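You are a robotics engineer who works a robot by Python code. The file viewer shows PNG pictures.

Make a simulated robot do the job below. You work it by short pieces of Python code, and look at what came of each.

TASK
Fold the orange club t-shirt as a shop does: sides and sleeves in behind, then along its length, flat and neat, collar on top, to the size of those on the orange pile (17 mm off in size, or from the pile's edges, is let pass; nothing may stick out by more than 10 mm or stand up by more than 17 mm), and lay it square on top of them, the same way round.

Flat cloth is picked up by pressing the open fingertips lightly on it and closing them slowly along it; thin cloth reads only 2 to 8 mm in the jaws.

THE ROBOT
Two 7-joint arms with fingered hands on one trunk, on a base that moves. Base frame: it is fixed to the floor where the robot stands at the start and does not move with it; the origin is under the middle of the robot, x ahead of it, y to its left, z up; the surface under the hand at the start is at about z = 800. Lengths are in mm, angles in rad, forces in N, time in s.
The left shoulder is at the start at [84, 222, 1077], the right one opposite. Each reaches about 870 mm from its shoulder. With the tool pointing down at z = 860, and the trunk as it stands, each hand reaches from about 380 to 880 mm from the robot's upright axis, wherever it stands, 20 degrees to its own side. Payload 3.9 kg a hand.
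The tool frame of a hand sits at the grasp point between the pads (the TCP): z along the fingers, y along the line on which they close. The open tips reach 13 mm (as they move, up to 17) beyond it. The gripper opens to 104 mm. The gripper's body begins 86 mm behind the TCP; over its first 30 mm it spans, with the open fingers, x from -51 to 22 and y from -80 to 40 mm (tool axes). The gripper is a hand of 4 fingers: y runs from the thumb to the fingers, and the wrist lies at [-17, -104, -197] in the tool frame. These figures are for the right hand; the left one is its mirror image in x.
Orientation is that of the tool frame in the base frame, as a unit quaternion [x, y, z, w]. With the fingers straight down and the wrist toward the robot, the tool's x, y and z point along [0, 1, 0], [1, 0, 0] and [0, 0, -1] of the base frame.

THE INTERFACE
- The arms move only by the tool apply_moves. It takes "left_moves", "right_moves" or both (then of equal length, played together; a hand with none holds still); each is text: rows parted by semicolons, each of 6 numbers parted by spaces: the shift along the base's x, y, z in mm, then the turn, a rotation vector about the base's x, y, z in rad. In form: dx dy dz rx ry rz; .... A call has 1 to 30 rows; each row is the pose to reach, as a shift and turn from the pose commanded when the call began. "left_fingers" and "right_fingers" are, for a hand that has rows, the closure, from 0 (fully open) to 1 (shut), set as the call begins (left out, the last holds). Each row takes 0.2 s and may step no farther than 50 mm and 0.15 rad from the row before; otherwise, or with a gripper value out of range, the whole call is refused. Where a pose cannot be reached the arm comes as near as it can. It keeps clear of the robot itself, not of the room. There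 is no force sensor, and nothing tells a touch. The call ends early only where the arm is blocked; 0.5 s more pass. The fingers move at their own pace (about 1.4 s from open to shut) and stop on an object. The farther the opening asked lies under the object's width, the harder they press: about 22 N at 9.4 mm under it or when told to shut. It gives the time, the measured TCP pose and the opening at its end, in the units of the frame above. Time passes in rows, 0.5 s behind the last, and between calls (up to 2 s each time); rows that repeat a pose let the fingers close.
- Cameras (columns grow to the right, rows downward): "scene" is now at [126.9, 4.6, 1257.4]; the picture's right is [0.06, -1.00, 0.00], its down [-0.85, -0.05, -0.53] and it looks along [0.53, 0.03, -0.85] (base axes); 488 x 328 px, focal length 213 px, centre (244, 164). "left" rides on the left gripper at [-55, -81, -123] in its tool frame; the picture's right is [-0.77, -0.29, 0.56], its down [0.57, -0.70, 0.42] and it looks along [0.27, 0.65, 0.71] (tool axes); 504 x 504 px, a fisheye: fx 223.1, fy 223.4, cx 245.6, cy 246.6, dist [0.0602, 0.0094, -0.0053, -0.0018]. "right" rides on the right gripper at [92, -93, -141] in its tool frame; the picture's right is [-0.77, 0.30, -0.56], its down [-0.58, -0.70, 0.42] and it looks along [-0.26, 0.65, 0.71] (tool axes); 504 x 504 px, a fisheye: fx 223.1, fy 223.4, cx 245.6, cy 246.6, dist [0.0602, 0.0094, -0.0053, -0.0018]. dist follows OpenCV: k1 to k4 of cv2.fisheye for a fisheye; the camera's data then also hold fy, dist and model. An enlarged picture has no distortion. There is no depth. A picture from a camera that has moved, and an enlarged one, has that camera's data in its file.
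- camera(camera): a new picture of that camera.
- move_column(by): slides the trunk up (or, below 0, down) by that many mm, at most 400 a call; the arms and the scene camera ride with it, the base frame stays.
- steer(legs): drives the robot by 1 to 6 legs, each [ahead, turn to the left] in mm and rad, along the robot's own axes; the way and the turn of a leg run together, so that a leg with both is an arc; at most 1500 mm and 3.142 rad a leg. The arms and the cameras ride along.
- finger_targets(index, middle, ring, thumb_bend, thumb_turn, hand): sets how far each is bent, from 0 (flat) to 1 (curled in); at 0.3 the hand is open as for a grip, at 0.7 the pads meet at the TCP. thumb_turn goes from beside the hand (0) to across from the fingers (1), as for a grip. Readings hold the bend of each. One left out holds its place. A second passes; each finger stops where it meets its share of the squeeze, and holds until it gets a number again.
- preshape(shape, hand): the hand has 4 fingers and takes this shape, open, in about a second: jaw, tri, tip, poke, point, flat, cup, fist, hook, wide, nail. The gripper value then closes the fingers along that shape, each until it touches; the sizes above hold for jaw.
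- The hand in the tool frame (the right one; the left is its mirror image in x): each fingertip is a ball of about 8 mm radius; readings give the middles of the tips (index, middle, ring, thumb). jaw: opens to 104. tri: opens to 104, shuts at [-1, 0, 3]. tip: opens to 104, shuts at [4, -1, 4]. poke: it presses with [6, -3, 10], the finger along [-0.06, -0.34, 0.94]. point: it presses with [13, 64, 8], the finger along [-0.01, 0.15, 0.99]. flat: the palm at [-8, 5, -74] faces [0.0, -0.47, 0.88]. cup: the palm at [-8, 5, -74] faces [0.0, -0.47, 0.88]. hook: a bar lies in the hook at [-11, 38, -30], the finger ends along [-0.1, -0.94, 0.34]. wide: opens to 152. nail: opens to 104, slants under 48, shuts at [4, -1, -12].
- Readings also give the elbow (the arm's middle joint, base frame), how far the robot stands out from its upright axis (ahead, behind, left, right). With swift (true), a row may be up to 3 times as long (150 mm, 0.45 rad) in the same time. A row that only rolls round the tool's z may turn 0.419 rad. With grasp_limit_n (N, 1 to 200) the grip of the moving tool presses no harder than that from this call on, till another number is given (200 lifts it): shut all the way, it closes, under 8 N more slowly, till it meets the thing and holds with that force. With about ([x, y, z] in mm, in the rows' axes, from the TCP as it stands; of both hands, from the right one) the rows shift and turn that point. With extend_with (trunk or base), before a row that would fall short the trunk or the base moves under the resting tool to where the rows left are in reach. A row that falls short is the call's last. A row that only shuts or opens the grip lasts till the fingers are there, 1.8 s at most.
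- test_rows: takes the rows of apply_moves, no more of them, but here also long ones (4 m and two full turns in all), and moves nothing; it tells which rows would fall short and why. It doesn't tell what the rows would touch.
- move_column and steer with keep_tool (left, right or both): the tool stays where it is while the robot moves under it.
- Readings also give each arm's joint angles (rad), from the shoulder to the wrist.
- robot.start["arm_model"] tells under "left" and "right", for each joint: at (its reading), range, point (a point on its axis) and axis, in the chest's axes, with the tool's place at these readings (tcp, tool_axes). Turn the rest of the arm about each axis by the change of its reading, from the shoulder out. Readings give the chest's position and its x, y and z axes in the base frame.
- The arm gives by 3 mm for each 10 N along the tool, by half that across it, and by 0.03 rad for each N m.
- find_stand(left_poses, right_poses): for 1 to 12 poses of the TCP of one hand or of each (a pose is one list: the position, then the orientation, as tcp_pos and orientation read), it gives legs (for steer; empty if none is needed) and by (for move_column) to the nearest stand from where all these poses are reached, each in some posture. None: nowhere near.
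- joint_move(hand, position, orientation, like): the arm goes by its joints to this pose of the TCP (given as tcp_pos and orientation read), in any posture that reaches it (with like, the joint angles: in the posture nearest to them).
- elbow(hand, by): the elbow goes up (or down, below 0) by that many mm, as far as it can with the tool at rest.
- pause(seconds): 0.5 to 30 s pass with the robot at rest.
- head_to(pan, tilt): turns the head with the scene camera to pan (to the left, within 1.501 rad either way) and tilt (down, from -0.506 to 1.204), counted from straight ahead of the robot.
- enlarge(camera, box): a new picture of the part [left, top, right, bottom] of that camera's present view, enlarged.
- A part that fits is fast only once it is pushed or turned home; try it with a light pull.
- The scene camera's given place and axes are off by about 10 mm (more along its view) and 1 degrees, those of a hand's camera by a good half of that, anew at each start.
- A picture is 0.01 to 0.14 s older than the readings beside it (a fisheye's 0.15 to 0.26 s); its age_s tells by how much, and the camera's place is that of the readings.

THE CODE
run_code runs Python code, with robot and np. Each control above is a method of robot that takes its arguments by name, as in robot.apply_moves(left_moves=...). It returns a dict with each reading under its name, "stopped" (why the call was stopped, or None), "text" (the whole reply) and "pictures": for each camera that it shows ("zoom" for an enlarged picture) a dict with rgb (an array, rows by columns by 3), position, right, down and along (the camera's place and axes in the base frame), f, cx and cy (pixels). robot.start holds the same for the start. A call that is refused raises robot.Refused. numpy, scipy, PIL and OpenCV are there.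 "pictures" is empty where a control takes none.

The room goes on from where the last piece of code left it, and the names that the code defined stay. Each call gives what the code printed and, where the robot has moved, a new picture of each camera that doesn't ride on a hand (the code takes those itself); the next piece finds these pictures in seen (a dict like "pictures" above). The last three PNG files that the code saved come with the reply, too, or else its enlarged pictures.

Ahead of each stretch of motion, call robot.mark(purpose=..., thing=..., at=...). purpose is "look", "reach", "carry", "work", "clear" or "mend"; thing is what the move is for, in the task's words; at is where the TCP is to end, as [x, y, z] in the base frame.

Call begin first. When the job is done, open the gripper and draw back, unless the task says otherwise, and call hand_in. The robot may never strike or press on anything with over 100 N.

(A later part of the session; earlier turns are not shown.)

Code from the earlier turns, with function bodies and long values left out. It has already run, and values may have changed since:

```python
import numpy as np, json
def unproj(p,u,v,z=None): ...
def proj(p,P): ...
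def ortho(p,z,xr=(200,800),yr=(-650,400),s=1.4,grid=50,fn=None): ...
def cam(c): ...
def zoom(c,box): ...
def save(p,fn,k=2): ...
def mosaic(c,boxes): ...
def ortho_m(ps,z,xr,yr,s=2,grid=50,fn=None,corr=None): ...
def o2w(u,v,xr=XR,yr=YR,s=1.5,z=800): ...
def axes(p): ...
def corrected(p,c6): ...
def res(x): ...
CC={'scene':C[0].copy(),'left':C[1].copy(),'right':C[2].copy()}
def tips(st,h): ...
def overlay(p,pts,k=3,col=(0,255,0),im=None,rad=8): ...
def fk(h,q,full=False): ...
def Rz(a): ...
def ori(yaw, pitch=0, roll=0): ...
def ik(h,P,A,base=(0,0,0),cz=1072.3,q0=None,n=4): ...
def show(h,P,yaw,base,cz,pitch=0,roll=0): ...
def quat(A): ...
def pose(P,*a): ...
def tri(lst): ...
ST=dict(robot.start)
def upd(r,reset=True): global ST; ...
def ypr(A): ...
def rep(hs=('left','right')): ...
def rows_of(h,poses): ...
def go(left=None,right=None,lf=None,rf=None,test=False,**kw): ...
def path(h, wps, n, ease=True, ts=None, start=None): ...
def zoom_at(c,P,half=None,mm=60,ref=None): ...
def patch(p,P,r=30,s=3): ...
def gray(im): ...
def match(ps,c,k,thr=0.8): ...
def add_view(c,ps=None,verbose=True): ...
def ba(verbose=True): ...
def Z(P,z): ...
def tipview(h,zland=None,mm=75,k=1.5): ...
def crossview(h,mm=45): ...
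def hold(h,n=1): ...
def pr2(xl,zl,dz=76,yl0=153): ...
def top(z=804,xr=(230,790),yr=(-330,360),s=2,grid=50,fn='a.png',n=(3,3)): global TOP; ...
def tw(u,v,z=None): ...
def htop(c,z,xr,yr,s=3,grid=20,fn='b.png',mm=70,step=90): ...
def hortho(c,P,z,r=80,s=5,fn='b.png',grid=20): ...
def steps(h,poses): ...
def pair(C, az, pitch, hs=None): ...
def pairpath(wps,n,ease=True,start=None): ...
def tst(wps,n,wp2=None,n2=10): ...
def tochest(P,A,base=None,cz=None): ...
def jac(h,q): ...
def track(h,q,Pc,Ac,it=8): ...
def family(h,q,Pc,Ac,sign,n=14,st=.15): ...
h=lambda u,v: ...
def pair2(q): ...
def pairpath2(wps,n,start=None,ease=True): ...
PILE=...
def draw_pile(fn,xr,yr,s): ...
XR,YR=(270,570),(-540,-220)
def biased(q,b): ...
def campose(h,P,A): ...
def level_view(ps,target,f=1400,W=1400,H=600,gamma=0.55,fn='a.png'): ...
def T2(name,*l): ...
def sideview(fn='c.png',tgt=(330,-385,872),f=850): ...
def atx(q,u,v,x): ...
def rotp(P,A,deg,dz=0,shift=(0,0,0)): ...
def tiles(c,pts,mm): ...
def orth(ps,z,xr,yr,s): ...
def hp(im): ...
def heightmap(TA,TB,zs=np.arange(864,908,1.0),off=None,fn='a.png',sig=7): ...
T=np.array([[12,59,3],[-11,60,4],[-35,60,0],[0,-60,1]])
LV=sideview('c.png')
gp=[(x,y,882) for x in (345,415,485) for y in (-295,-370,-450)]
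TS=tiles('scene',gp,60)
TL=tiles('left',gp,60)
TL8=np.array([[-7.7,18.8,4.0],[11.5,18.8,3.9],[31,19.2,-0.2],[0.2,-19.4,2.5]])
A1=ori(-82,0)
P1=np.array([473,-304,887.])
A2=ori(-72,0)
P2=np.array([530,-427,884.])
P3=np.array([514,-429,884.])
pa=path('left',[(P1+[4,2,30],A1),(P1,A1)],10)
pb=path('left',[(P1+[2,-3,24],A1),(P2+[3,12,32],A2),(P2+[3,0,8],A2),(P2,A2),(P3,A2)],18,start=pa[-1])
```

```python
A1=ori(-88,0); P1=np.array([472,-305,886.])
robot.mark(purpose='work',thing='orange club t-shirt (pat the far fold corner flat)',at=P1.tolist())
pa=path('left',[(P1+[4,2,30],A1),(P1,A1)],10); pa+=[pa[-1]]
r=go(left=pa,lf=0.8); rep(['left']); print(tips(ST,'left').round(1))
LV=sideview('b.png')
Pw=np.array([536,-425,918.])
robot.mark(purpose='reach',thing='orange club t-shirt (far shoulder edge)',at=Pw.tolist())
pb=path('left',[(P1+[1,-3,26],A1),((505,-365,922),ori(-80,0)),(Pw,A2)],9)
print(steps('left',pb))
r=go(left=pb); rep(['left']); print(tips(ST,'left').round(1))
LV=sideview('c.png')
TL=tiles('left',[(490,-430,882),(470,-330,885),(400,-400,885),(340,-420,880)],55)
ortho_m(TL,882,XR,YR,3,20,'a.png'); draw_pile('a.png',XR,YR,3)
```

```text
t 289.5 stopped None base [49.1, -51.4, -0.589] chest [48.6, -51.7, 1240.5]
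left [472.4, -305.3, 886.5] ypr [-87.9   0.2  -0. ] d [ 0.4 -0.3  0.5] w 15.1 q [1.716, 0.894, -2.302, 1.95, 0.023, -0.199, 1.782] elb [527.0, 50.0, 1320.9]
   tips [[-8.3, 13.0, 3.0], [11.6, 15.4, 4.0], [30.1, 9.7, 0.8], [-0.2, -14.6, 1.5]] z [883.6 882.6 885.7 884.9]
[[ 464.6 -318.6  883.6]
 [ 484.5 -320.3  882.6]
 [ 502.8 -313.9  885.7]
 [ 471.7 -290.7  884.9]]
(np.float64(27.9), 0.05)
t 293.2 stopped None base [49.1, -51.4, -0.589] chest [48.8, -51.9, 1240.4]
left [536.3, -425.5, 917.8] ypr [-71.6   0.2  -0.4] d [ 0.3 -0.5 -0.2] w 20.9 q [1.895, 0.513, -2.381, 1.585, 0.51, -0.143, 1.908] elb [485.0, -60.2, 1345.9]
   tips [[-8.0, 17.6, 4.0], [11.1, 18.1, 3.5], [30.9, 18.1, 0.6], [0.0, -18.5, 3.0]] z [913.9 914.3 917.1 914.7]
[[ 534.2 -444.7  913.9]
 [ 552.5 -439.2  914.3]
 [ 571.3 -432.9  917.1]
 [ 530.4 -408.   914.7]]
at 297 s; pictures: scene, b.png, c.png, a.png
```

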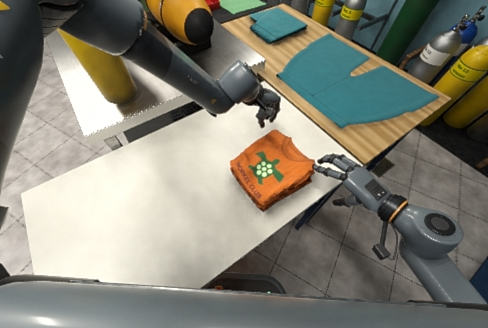

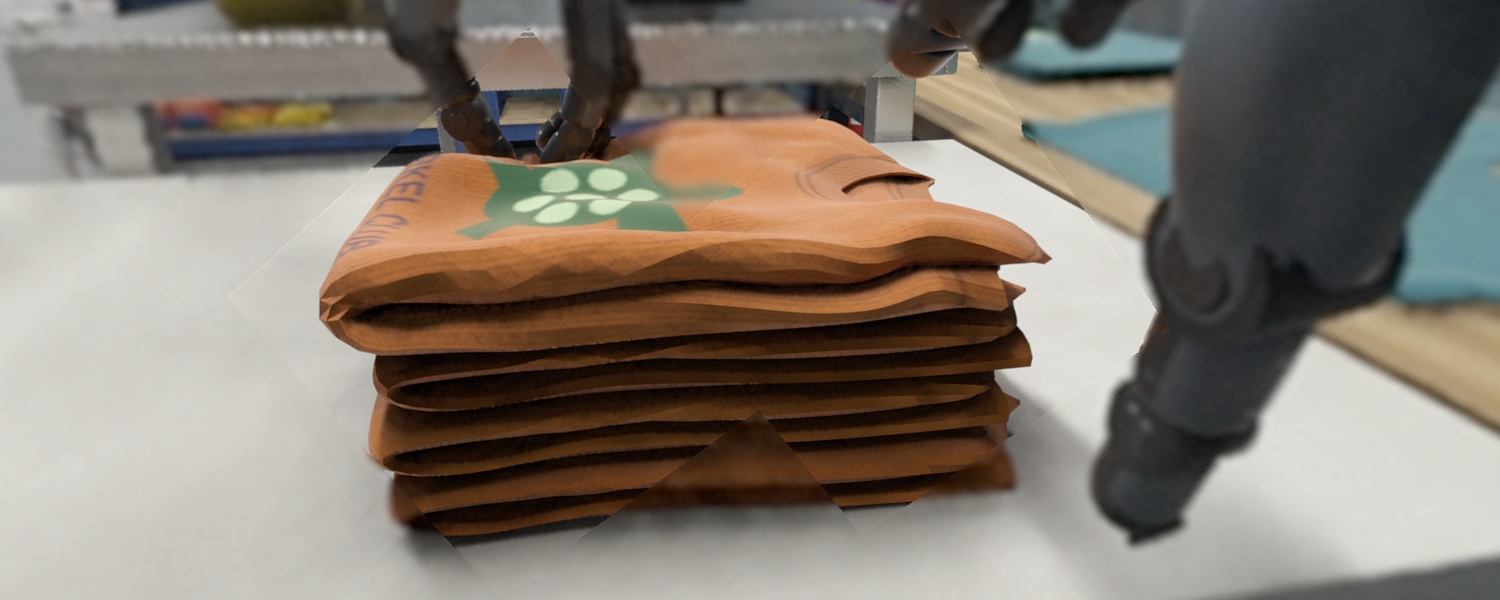

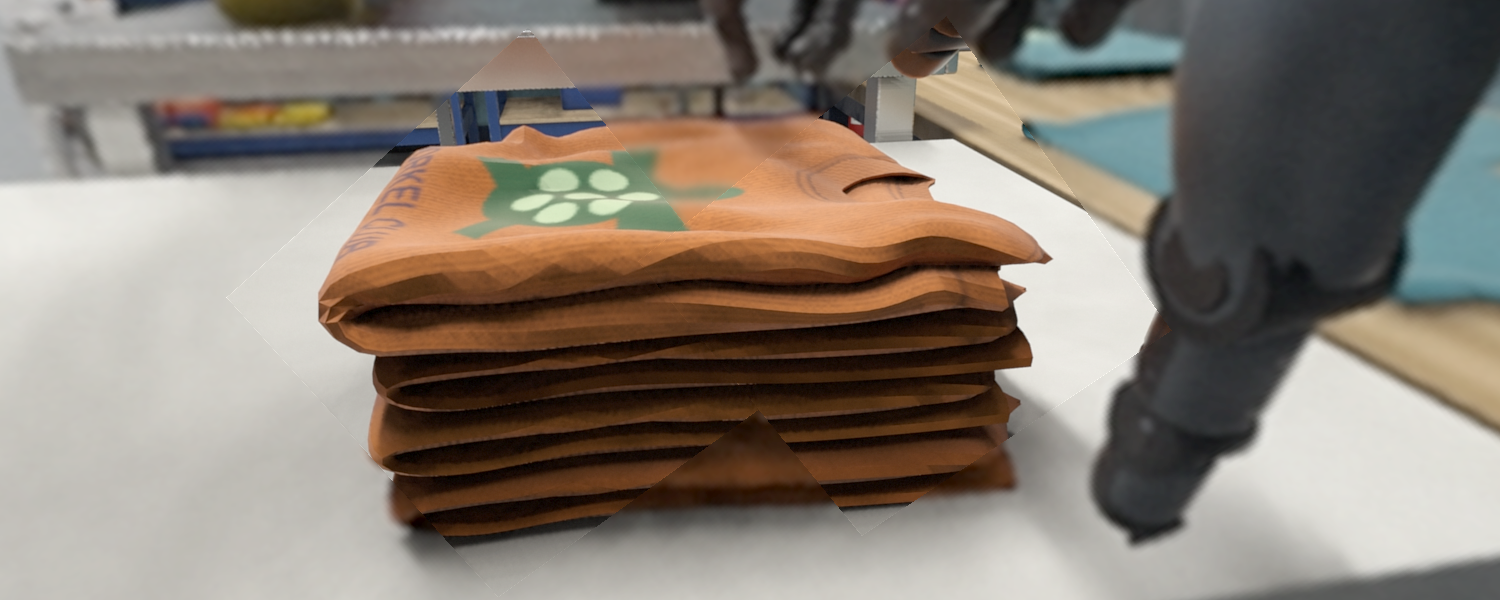

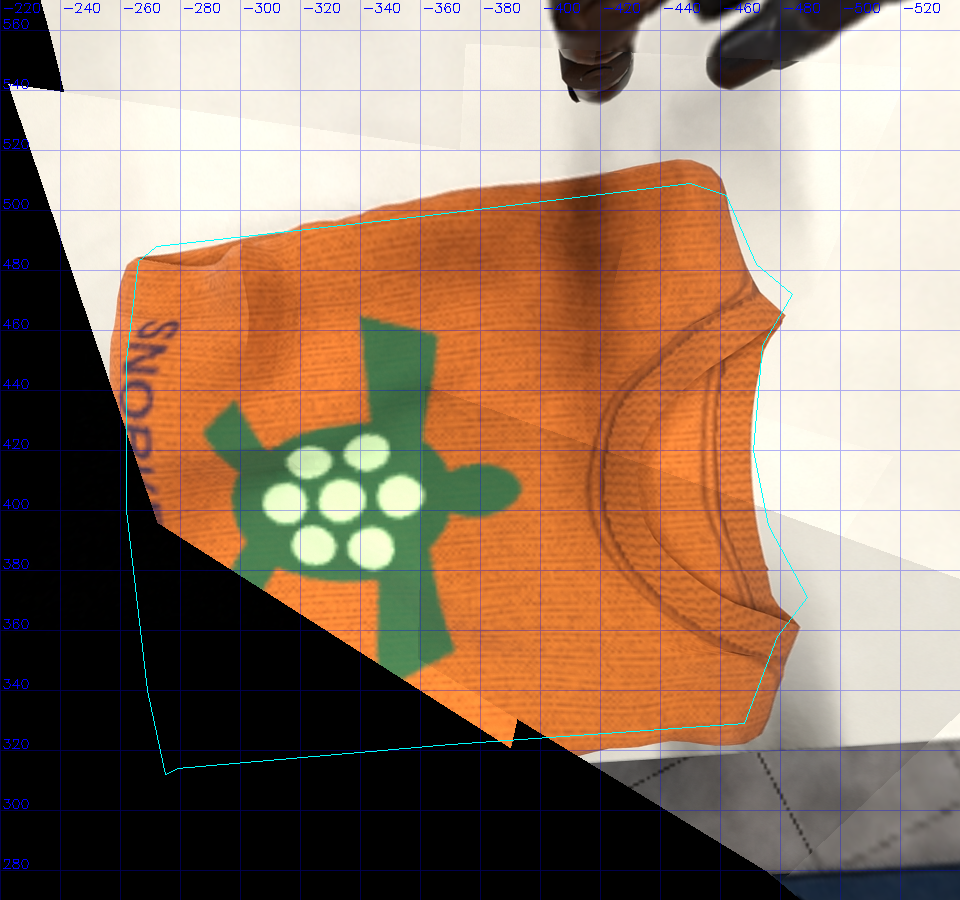

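```python
AR=ori(5,25,3)
off=(T@AR.T)[1]
R0=np.array([301,-424,875.])-off; R1=np.array([321,-422.5,875.5])-off
print((R0+T@AR.T).round(1),(R1+T@AR.T).round(1),R0)
P2=np.array([532,-427,884.]); P3=np.array([514,-429,884.])
robot.mark(purpose='work',thing='orange club t-shirt (square the shoulder end from both sides)',at=R1.tolist())
pr=path('right',[(R0+[-2,-3,26],ori(5,28,2)),(R0,AR)],7)
pl=path('left',[(P2,A2)],7)
pr+=path('right',[(R1,AR)],7,start=pr[-1]); pl+=path('left',[(P3,A2)],7,start=pl[-1])
pr+=[pr[-1]]; pl+=[pl[-1]]
print(steps('right',pr),steps('left',pl))
r=go(left=pl,right=pr,test=True)
if 'every row' in r['text'] and 'short' not in r['text']:
    r=go(left=pl,right=pr); rep(['left','right']); print(tips(ST,'left').round(1)); print(tips(ST,'right').round(1))
    LV=sideview('c.png')
    TL=tiles('left',[(490,-430,882),(470,-330,885),(400,-400,885),(340,-420,880)],55)
    ortho_m(TL,882,XR,YR,3,20,'a.png'); draw_pile('a.png',XR,YR,3)
    top(z=882,xr=XR,yr=YR,s=3,grid=20,fn='b.png'); draw_pile('b.png',XR,YR,3)
```

```text
[[ 297.2 -401.3  876.6]
 [ 301.  -424.   875. ]
 [ 302.  -448.2  877.5]
 [ 190.2 -422.8  827.5]] [[ 317.2 -399.8  877.1]
 [ 321.  -422.5  875.5]
 [ 322.  -446.7  878. ]
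 [ 210.2 -421.3  828. ]] [ 243.96519951 -418.17315644  853.78492452]
(np.float64(14.4), 0.042) (np.float64(6.5), 0.0)
every row is in reach
left fingertips at the last pose, as now bent (base frame): [[512.0, -449.0, 880.0], [531.0, -443.0, 880.0], [550.0, -437.0, 883.0], [508.0, -411.0, 881.0]]
right fingertips at the last pose, as now bent (base frame): [[314.0, -399.0, 875.0], [319.0, -422.0, 876.0], [322.0, -446.0, 877.0], [210.0, -421.0, 828.0]]
t 300.6 stopped None base [49.1, -51.4, -0.589] chest [48.9, -51.7, 1240.6]
left [514.4, -429.2, 883.9] ypr [-71.6   0.3  -0.3] d [ 0.4 -0.2 -0.1] w 20.9 q [1.81, 0.468, -2.347, 1.557, 0.41, -0.206, 1.981] elb [486.9, -69.1, 1319.0]
   tips [[-8.0, 17.6, 4.0], [11.1, 18.1, 3.5], [30.9, 18.1, 0.6], [0.0, -18.5, 3.0]] z [880.  880.4 883.2 880.8]
right [263.4, -416.1, 855.1] ypr [ 5.1 25.5  2.8] d [-0.6  0.6  0.8] w 95.4 q [-0.576, 0.916, -0.237, 2.042, -1.272, 0.326, 1.829] elb [-233.9, -393.0, 1083.9]
   tips [[12.0, 55.5, 3.5], [-11.0, 59.2, 3.1], [-34.7, 59.9, 0.7], [0.0, -59.7, 1.0]] z [876.4 877.3 878.7 828.5]
[[ 512.4 -448.5  880. ]
 [ 530.6 -442.9  880.4]
 [ 549.4 -436.6  883.2]
 [ 508.5 -411.7  880.8]]
[[ 313.5 -399.4  876.4]
 [ 319.1 -422.   877.3]
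 [ 321.4 -445.7  878.7]
 [ 210.1 -420.8  828.5]]
at 307 s; pictures: scene, c.png, a.png, b.png
```

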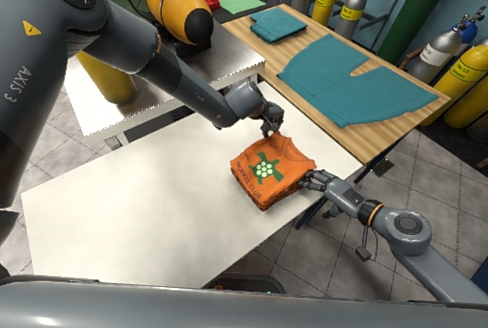

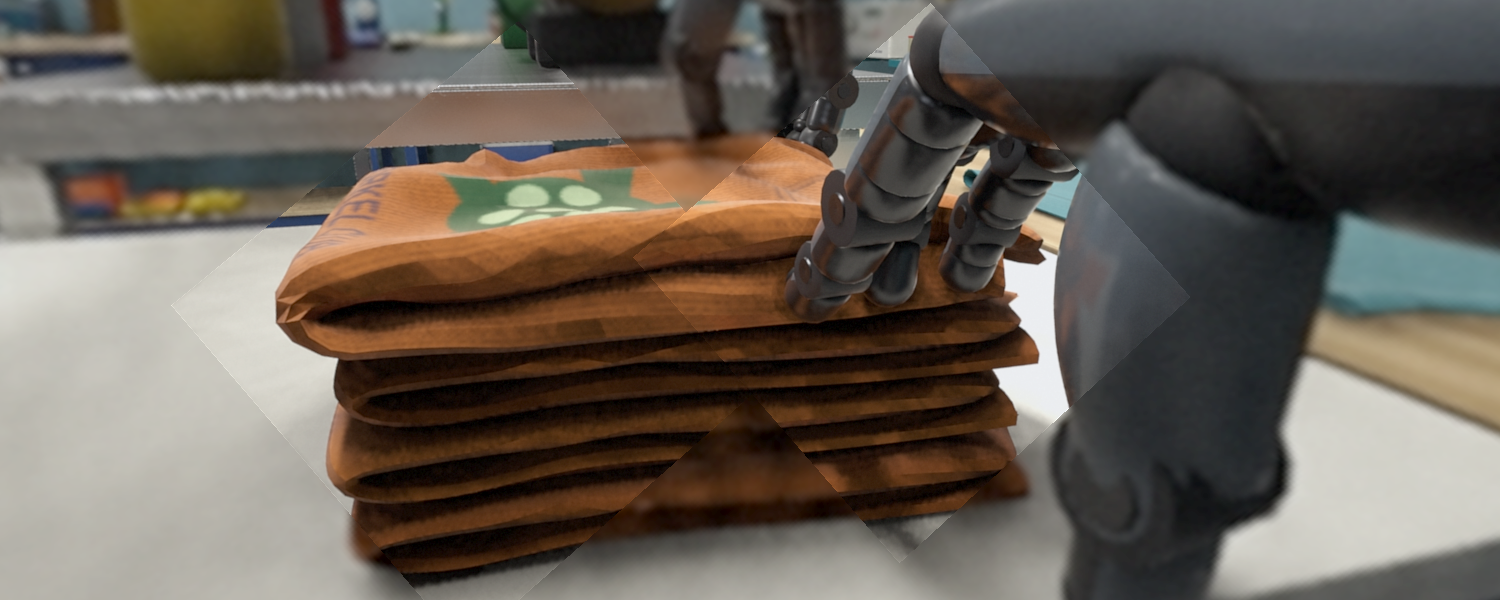

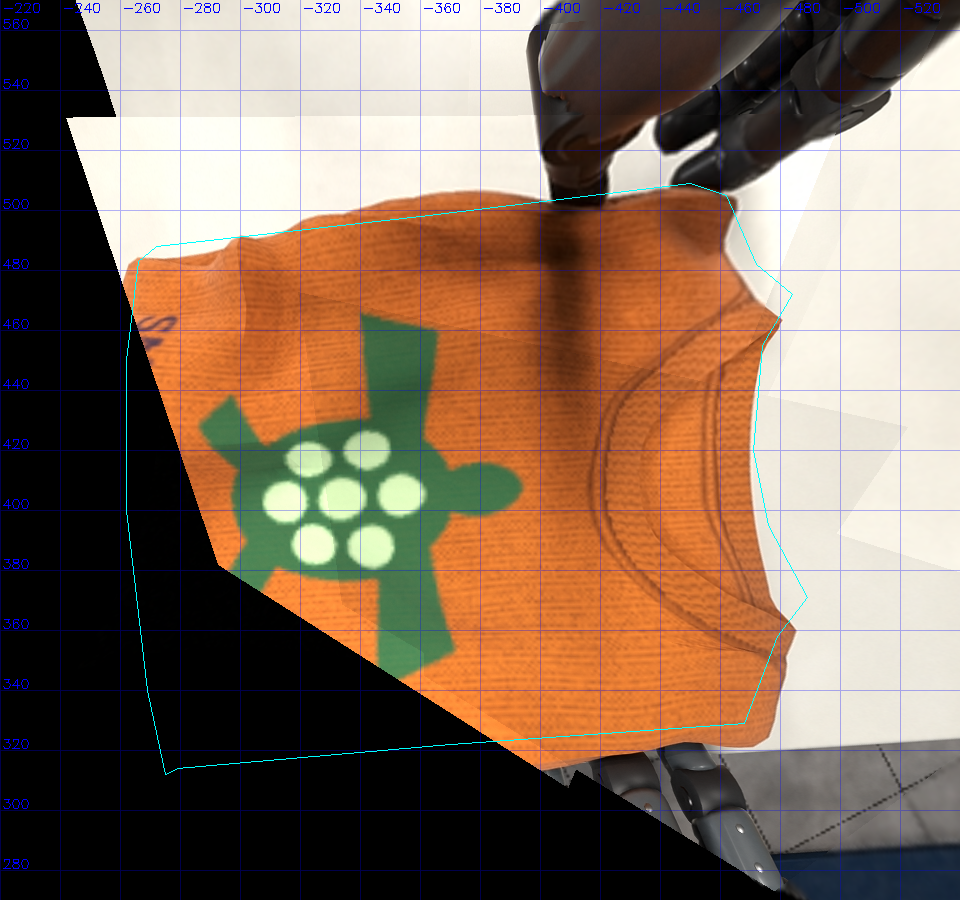

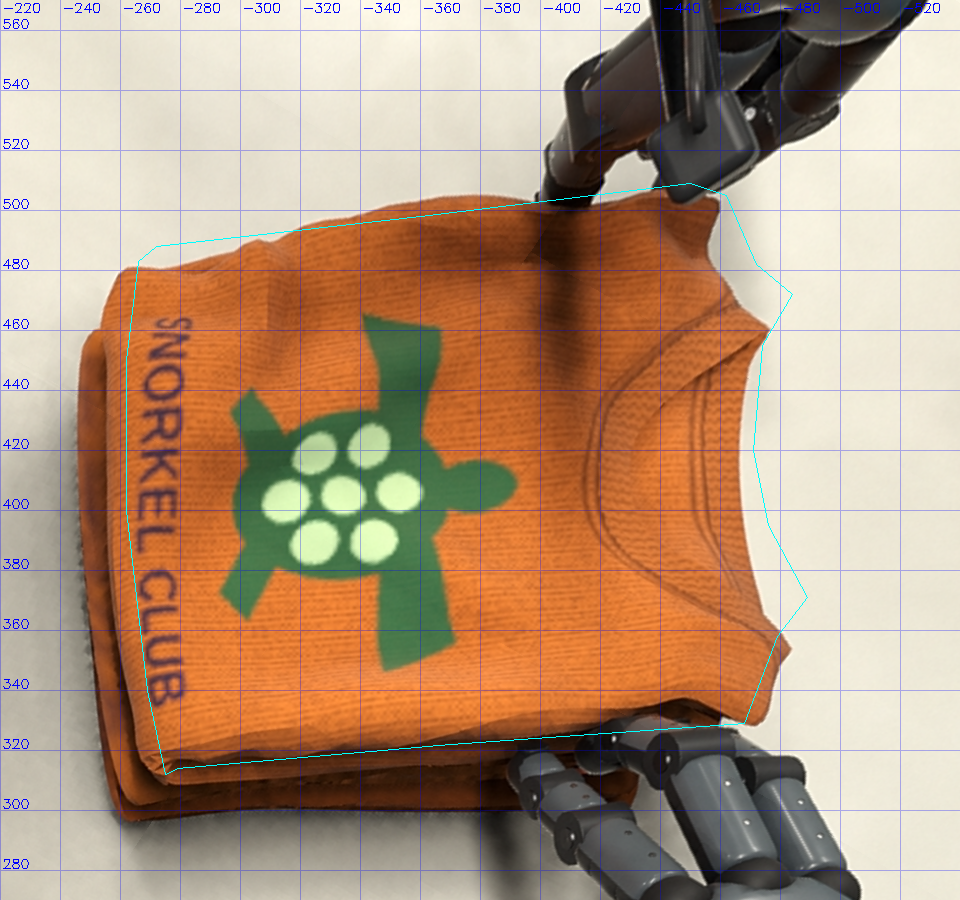

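```python
Lw=np.array([545,-395,945.]); Rw=np.array([240,-436,905.])
robot.mark(purpose='clear',thing='orange club t-shirt',at=Rw.tolist())
pl=path('left',[(P3+[15,2,2],A2),(P3+[26,8,26],A2),(Lw,ori(-76,4))],9)
pr=path('right',[(R1+[-15,-1,1],AR),(R1+[-23,-6,22],ori(5,29,2)),(Rw,ori(4,36,1))],9)
print(steps('right',pr),steps('left',pl))
r=go(left=pl,right=pr); rep(['left','right'])
robot.pause(seconds=1)
LV=sideview('c.png')
TL=tiles('left',[(490,-430,882),(470,-330,885),(400,-400,885),(340,-420,880),(360,-320,885)],55)
ortho_m(TL,882,XR,YR,3,20,'a.png'); draw_pile('a.png',XR,YR,3)
top(z=882,xr=XR,yr=YR,s=3,grid=20,fn='b.png'); draw_pile('b.png',XR,YR,3)
print(TL[0]['position'],LV['position'])
```

```text
(np.float64(13.6), 0.036) (np.float64(14.6), 0.029)
t 309.3 stopped None base [49.1, -51.4, -0.589] chest [48.8, -51.9, 1240.6]
left [545.2, -394.9, 944.8] ypr [-75.6   4.3   0. ] d [ 0.2  0.1 -0.2] w 20.9 q [1.855, 0.728, -2.302, 1.709, 0.293, -0.154, 1.883] elb [508.0, -3.1, 1350.2]
   tips [[-8.0, 17.6, 4.0], [11.1, 18.1, 3.5], [30.9, 18.1, 0.6], [0.0, -18.5, 3.0]] z [942.1 942.7 945.6 940.4]
right [239.9, -435.4, 905.0] ypr [ 4.4 36.   0.7] d [-0.1  0.6  0. ] w 95.4 q [-0.764, 0.674, -0.028, 2.112, -1.066, 0.513, 1.475] elb [-255.0, -311.8, 1072.0]
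   tips [[12.0, 55.5, 3.5], [-11.0, 59.2, 3.1], [-34.7, 59.9, 0.7], [0.0, -59.7, 1.0]] z [934.9 937.2 939.3 869.1]
[ 450.28814904 -313.67618505 1091.28084509] [  72.2392231  -354.08320289  965.34887536]
at 317 s; pictures: scene, c.png, a.png, b.png
```

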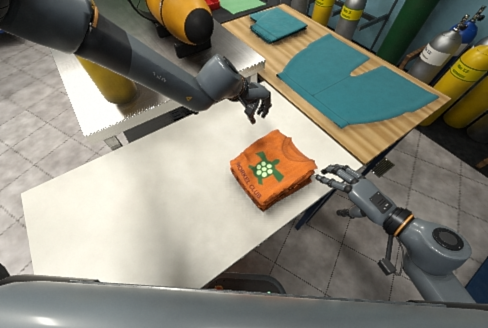

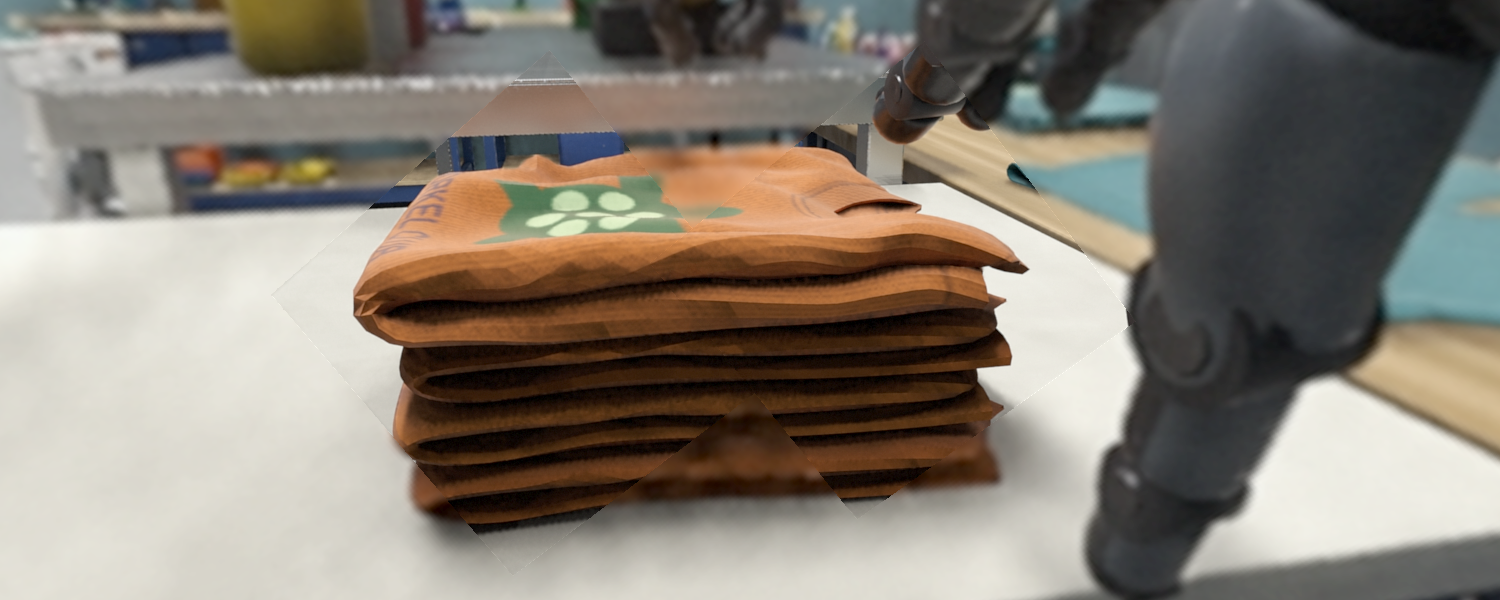

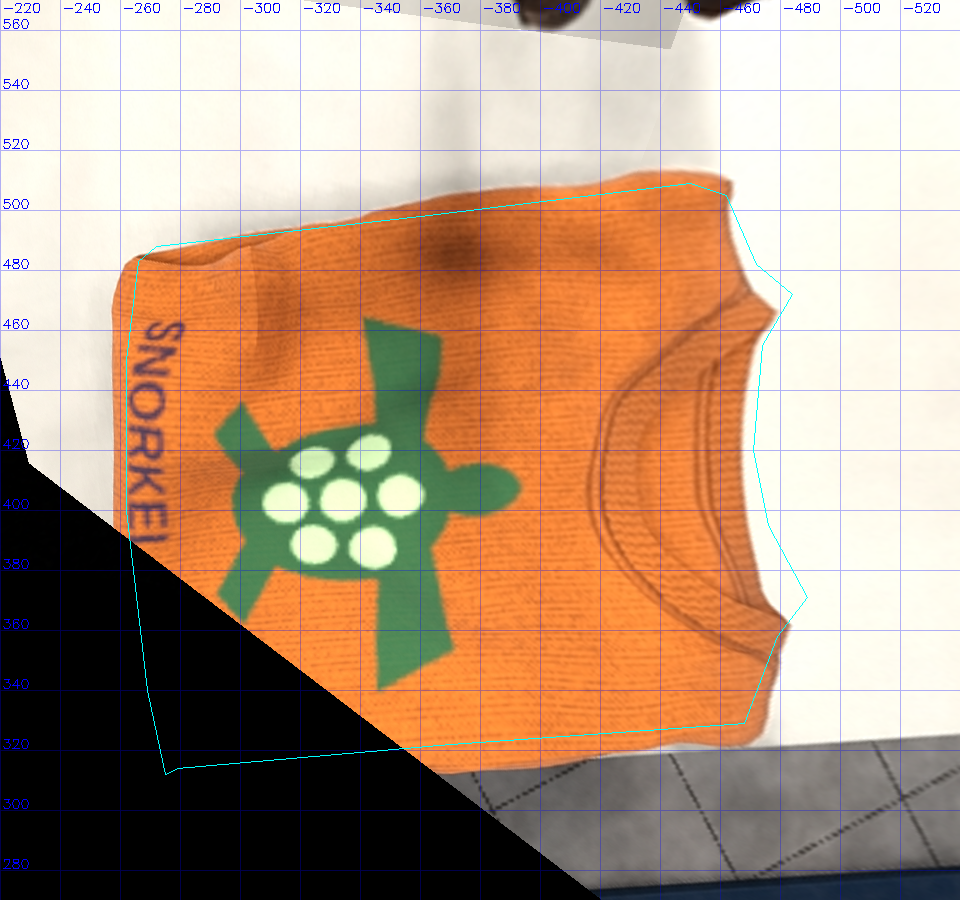

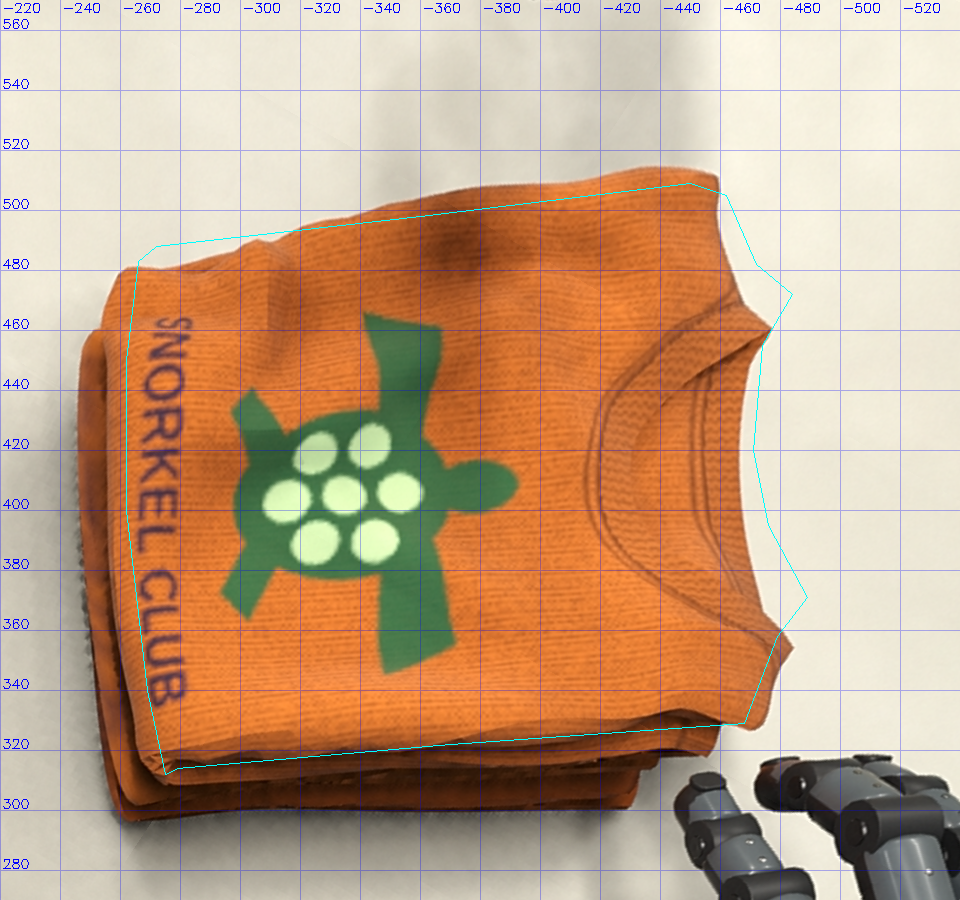

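```python
for nm,u,v,x in [('near sh',920,214,345),('near mid',650,232,332),('near 2',760,222,338),('near fold top',390,248,324),('far pucker',540,155,483),('far mid',690,147,494),('far sh',805,147,503),('fold near',355,305,314),('bot',470,345,316),('pile fold',400,370,314),('pile fold2',393,430,314),('pile fold3',410,495,314),('sh tip',1027,268,352),('pile sh',1010,350,332)]:
    print(nm,np.round(atx(LV,u,v,x),1))
TS=tiles('scene',gp,60); TL=tiles('left',[(x,y,882) for x in (360,420,485) for y in (-300,-370,-450)],55)
Zm,ok=heightmap(TS[1:],TL[1:],fn='a.png')
ps=[corrected(cam('right'),CC['right'])]+[corrected(zoom_at('right',P,mm=m),CC['right']) for P,m in (((325,-300,870),40),((330,-370,875),40),((330,-440,875),40),((480,-310,890),50),((495,-410,890),50))]
LV2=level_view(ps,(330,-375,872),f=1500,W=1600,H=800,gamma=.7,fn='c.png')
```

```text
near sh [ 345.  -445.   895.1]
near mid [ 332.  -353.7  895.3]
near 2 [ 338.  -389.2  895.9]
near fold top [ 324.  -277.5  895. ]
far pucker [ 483.  -303.2  893.8]
far mid [ 494.  -374.8  894.3]
far sh [ 503.  -434.2  891.6]
fold near [ 314.  -268.5  881.2]
bot [ 316.  -298.7  866.3]
pile fold [ 314.  -278.2  860.1]
pile fold2 [ 314.  -273.5  840.4]
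pile fold3 [ 314.  -275.4  817.3]
sh tip [ 352.  -488.7  872. ]
pile sh [ 332.  -476.4  848.9]
offset px 0 0.51
z pct [869. 882. 886. 890. 896. 906.]
at 329 s; pictures: a.png, c.png
```

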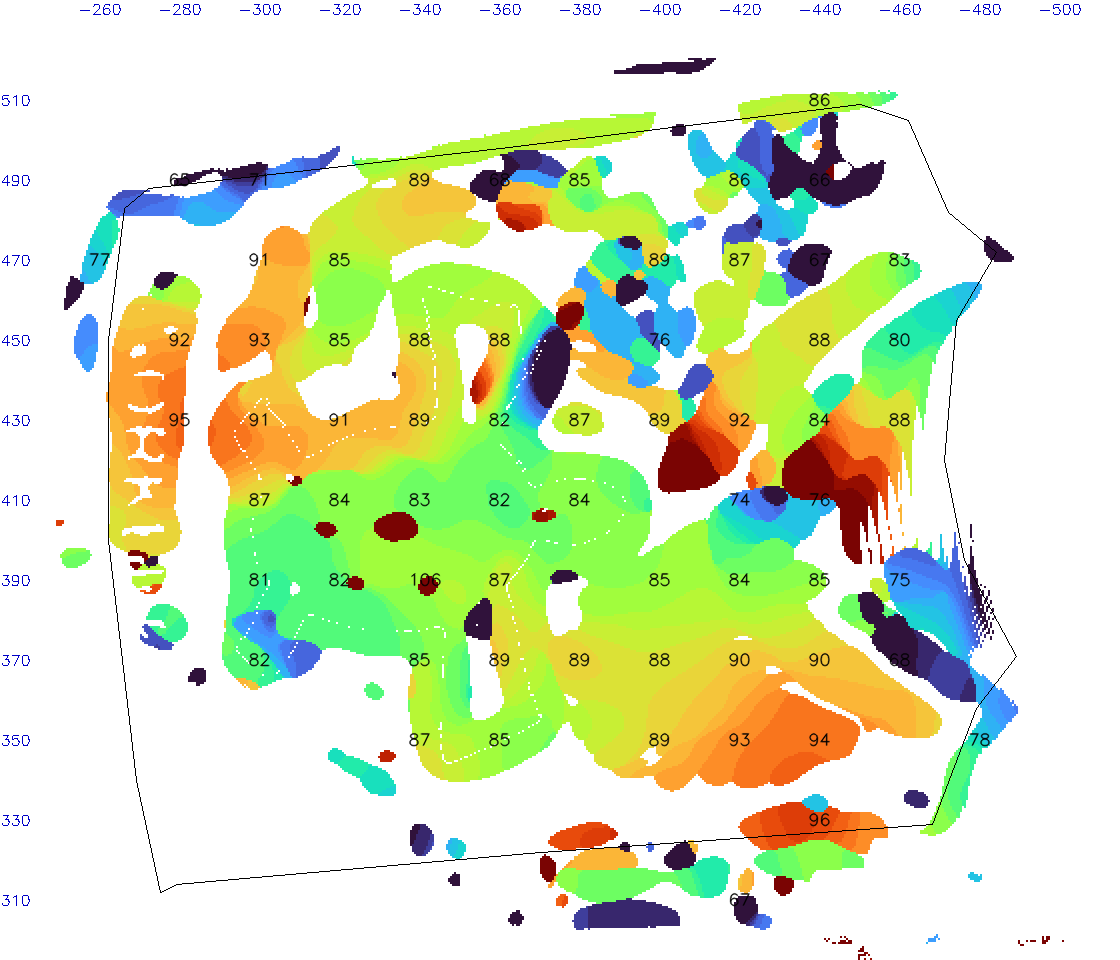

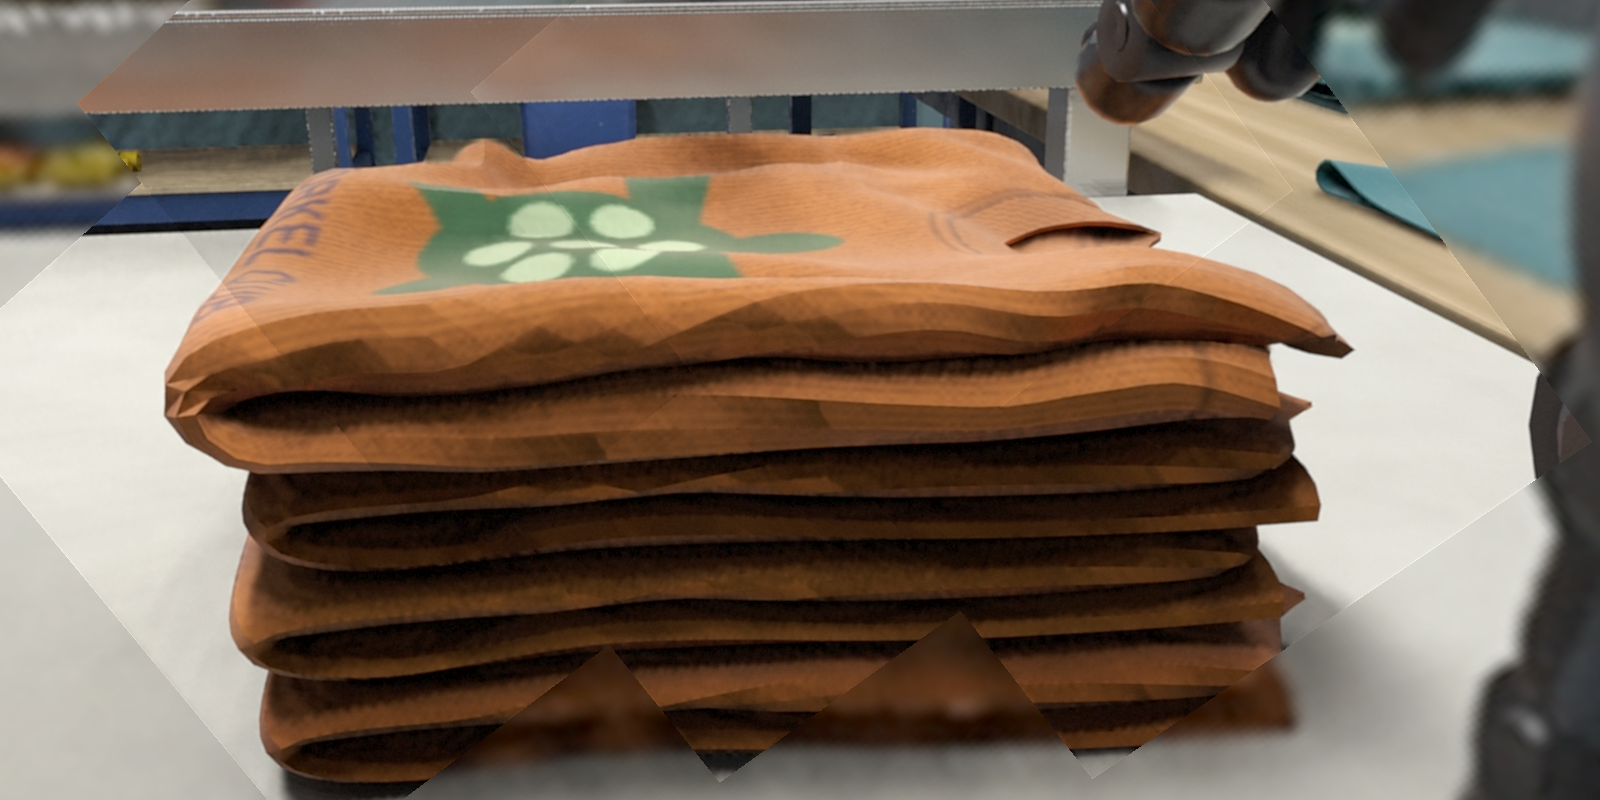

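```python
Le=np.array([530,-160,1000.]); Re=np.array([175,-480,975.])
pl=path('left',[((548,-320,985),ori(-70,6)),(Le,ori(-52,8))],11)
pr=path('right',[((222,-445,935),ori(0,34,0)),(Re,ori(-14,28,0))],11)
print(steps('right',pr),steps('left',pl))
r=go(left=pl,right=pr,test=True)
if 'every row' in r['text'] and 'short' not in r['text']:
    robot.mark(purpose='clear',thing='orange club t-shirt',at=Le.tolist())
    r=go(left=pl,right=pr,lf=0.0,rf=0.0); rep(['left','right'])
    save(zoom_at('scene',(410,-370,860),mm=190),'c.png',2)
    top(z=882,xr=XR,yr=YR,s=3,grid=20,fn='b.png'); draw_pile('b.png',XR,YR,3)
```

```text
(np.float64(14.7), 0.044) (np.float64(29.8), 0.056)
every row is in reach
left fingertips at the last pose, as now bent (base frame): [[535.0, -180.0, 998.0], [550.0, -168.0, 998.0], [566.0, -155.0, 1001.0], [519.0, -146.0, 994.0]]
right fingertips at the last pose, as now bent (base frame): [[226.0, -480.0, 998.0], [224.0, -503.0, 1000.0], [218.0, -526.0, 1003.0], [124.0, -467.0, 946.0]]
t 333.9 stopped None base [49.1, -51.4, -0.589] chest [49.0, -51.7, 1241.5]
left [530.4, -160.4, 998.7] ypr [-51.7   8.4  -0.4] d [ 0.4 -0.4 -1.3] w 101.8 q [1.967, 1.646, -2.555, 2.51, 0.101, -0.609, 1.726] elb [456.9, 251.9, 1359.0]
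   tips [[-12.3, 58.6, 2.6], [10.6, 60.0, 3.8], [34.9, 60.3, -0.4], [0.0, -60.8, 0.8]] z [1004.7 1003.6 1007.7  989.1]
right [174.5, -479.9, 975.6] ypr [-13.9  28.1  -0.1] d [-0.5  0.1  0.6] w 95.4 q [-1.159, 0.871, 0.307, 2.396, -1.131, 0.204, 1.892] elb [-308.2, -308.9, 1185.9]
   tips [[12.0, 55.5, 3.5], [-11.0, 59.2, 3.1], [-34.7, 59.9, 0.7], [0.0, -59.7, 1.0]] z [ 998.7 1000.8 1003.3  946.6]
at 337 s; pictures: scene, c.png, b.png
```

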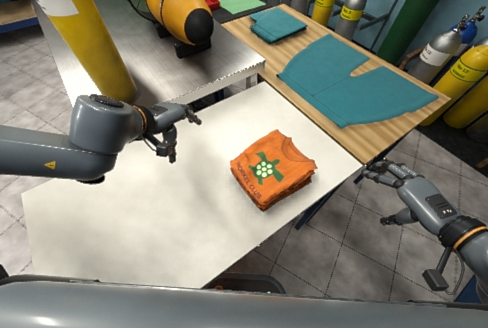

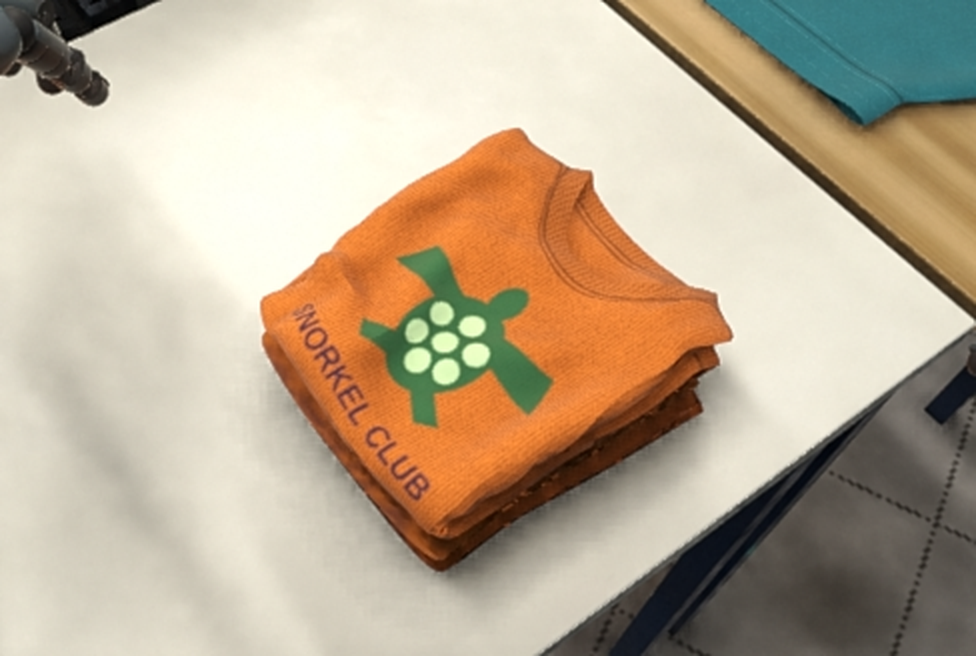

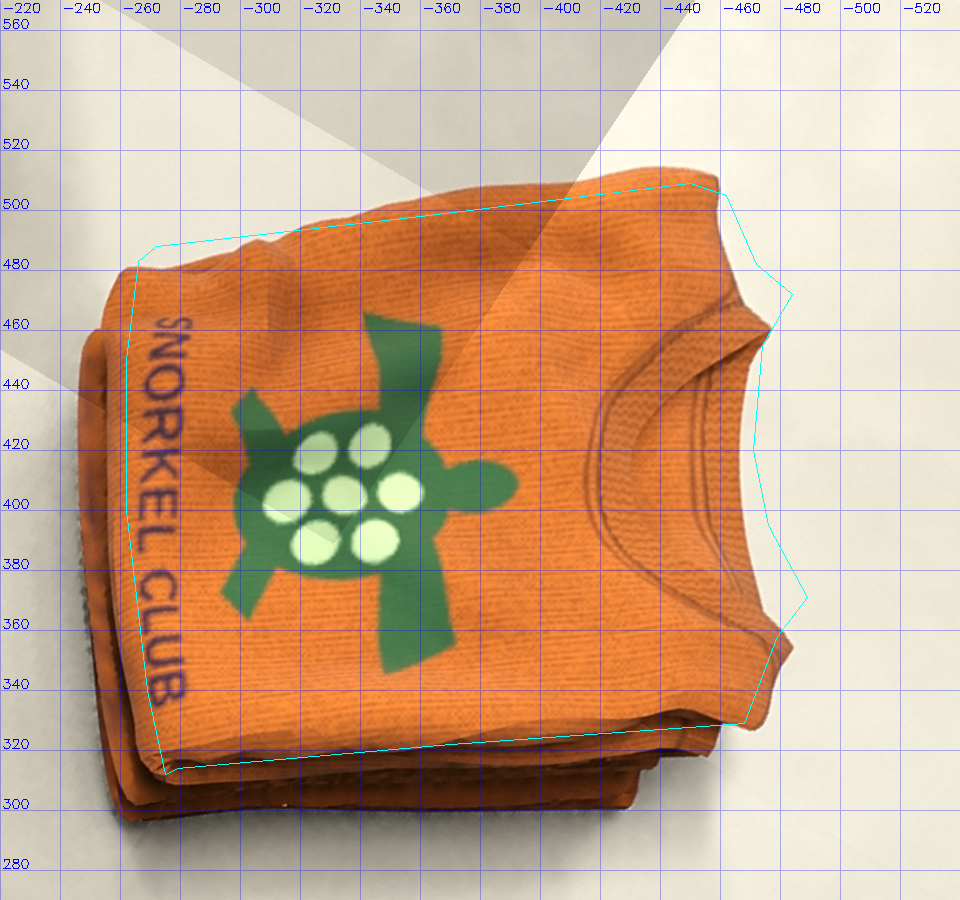

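Request:
hand_in()

```text
Handed in.
```

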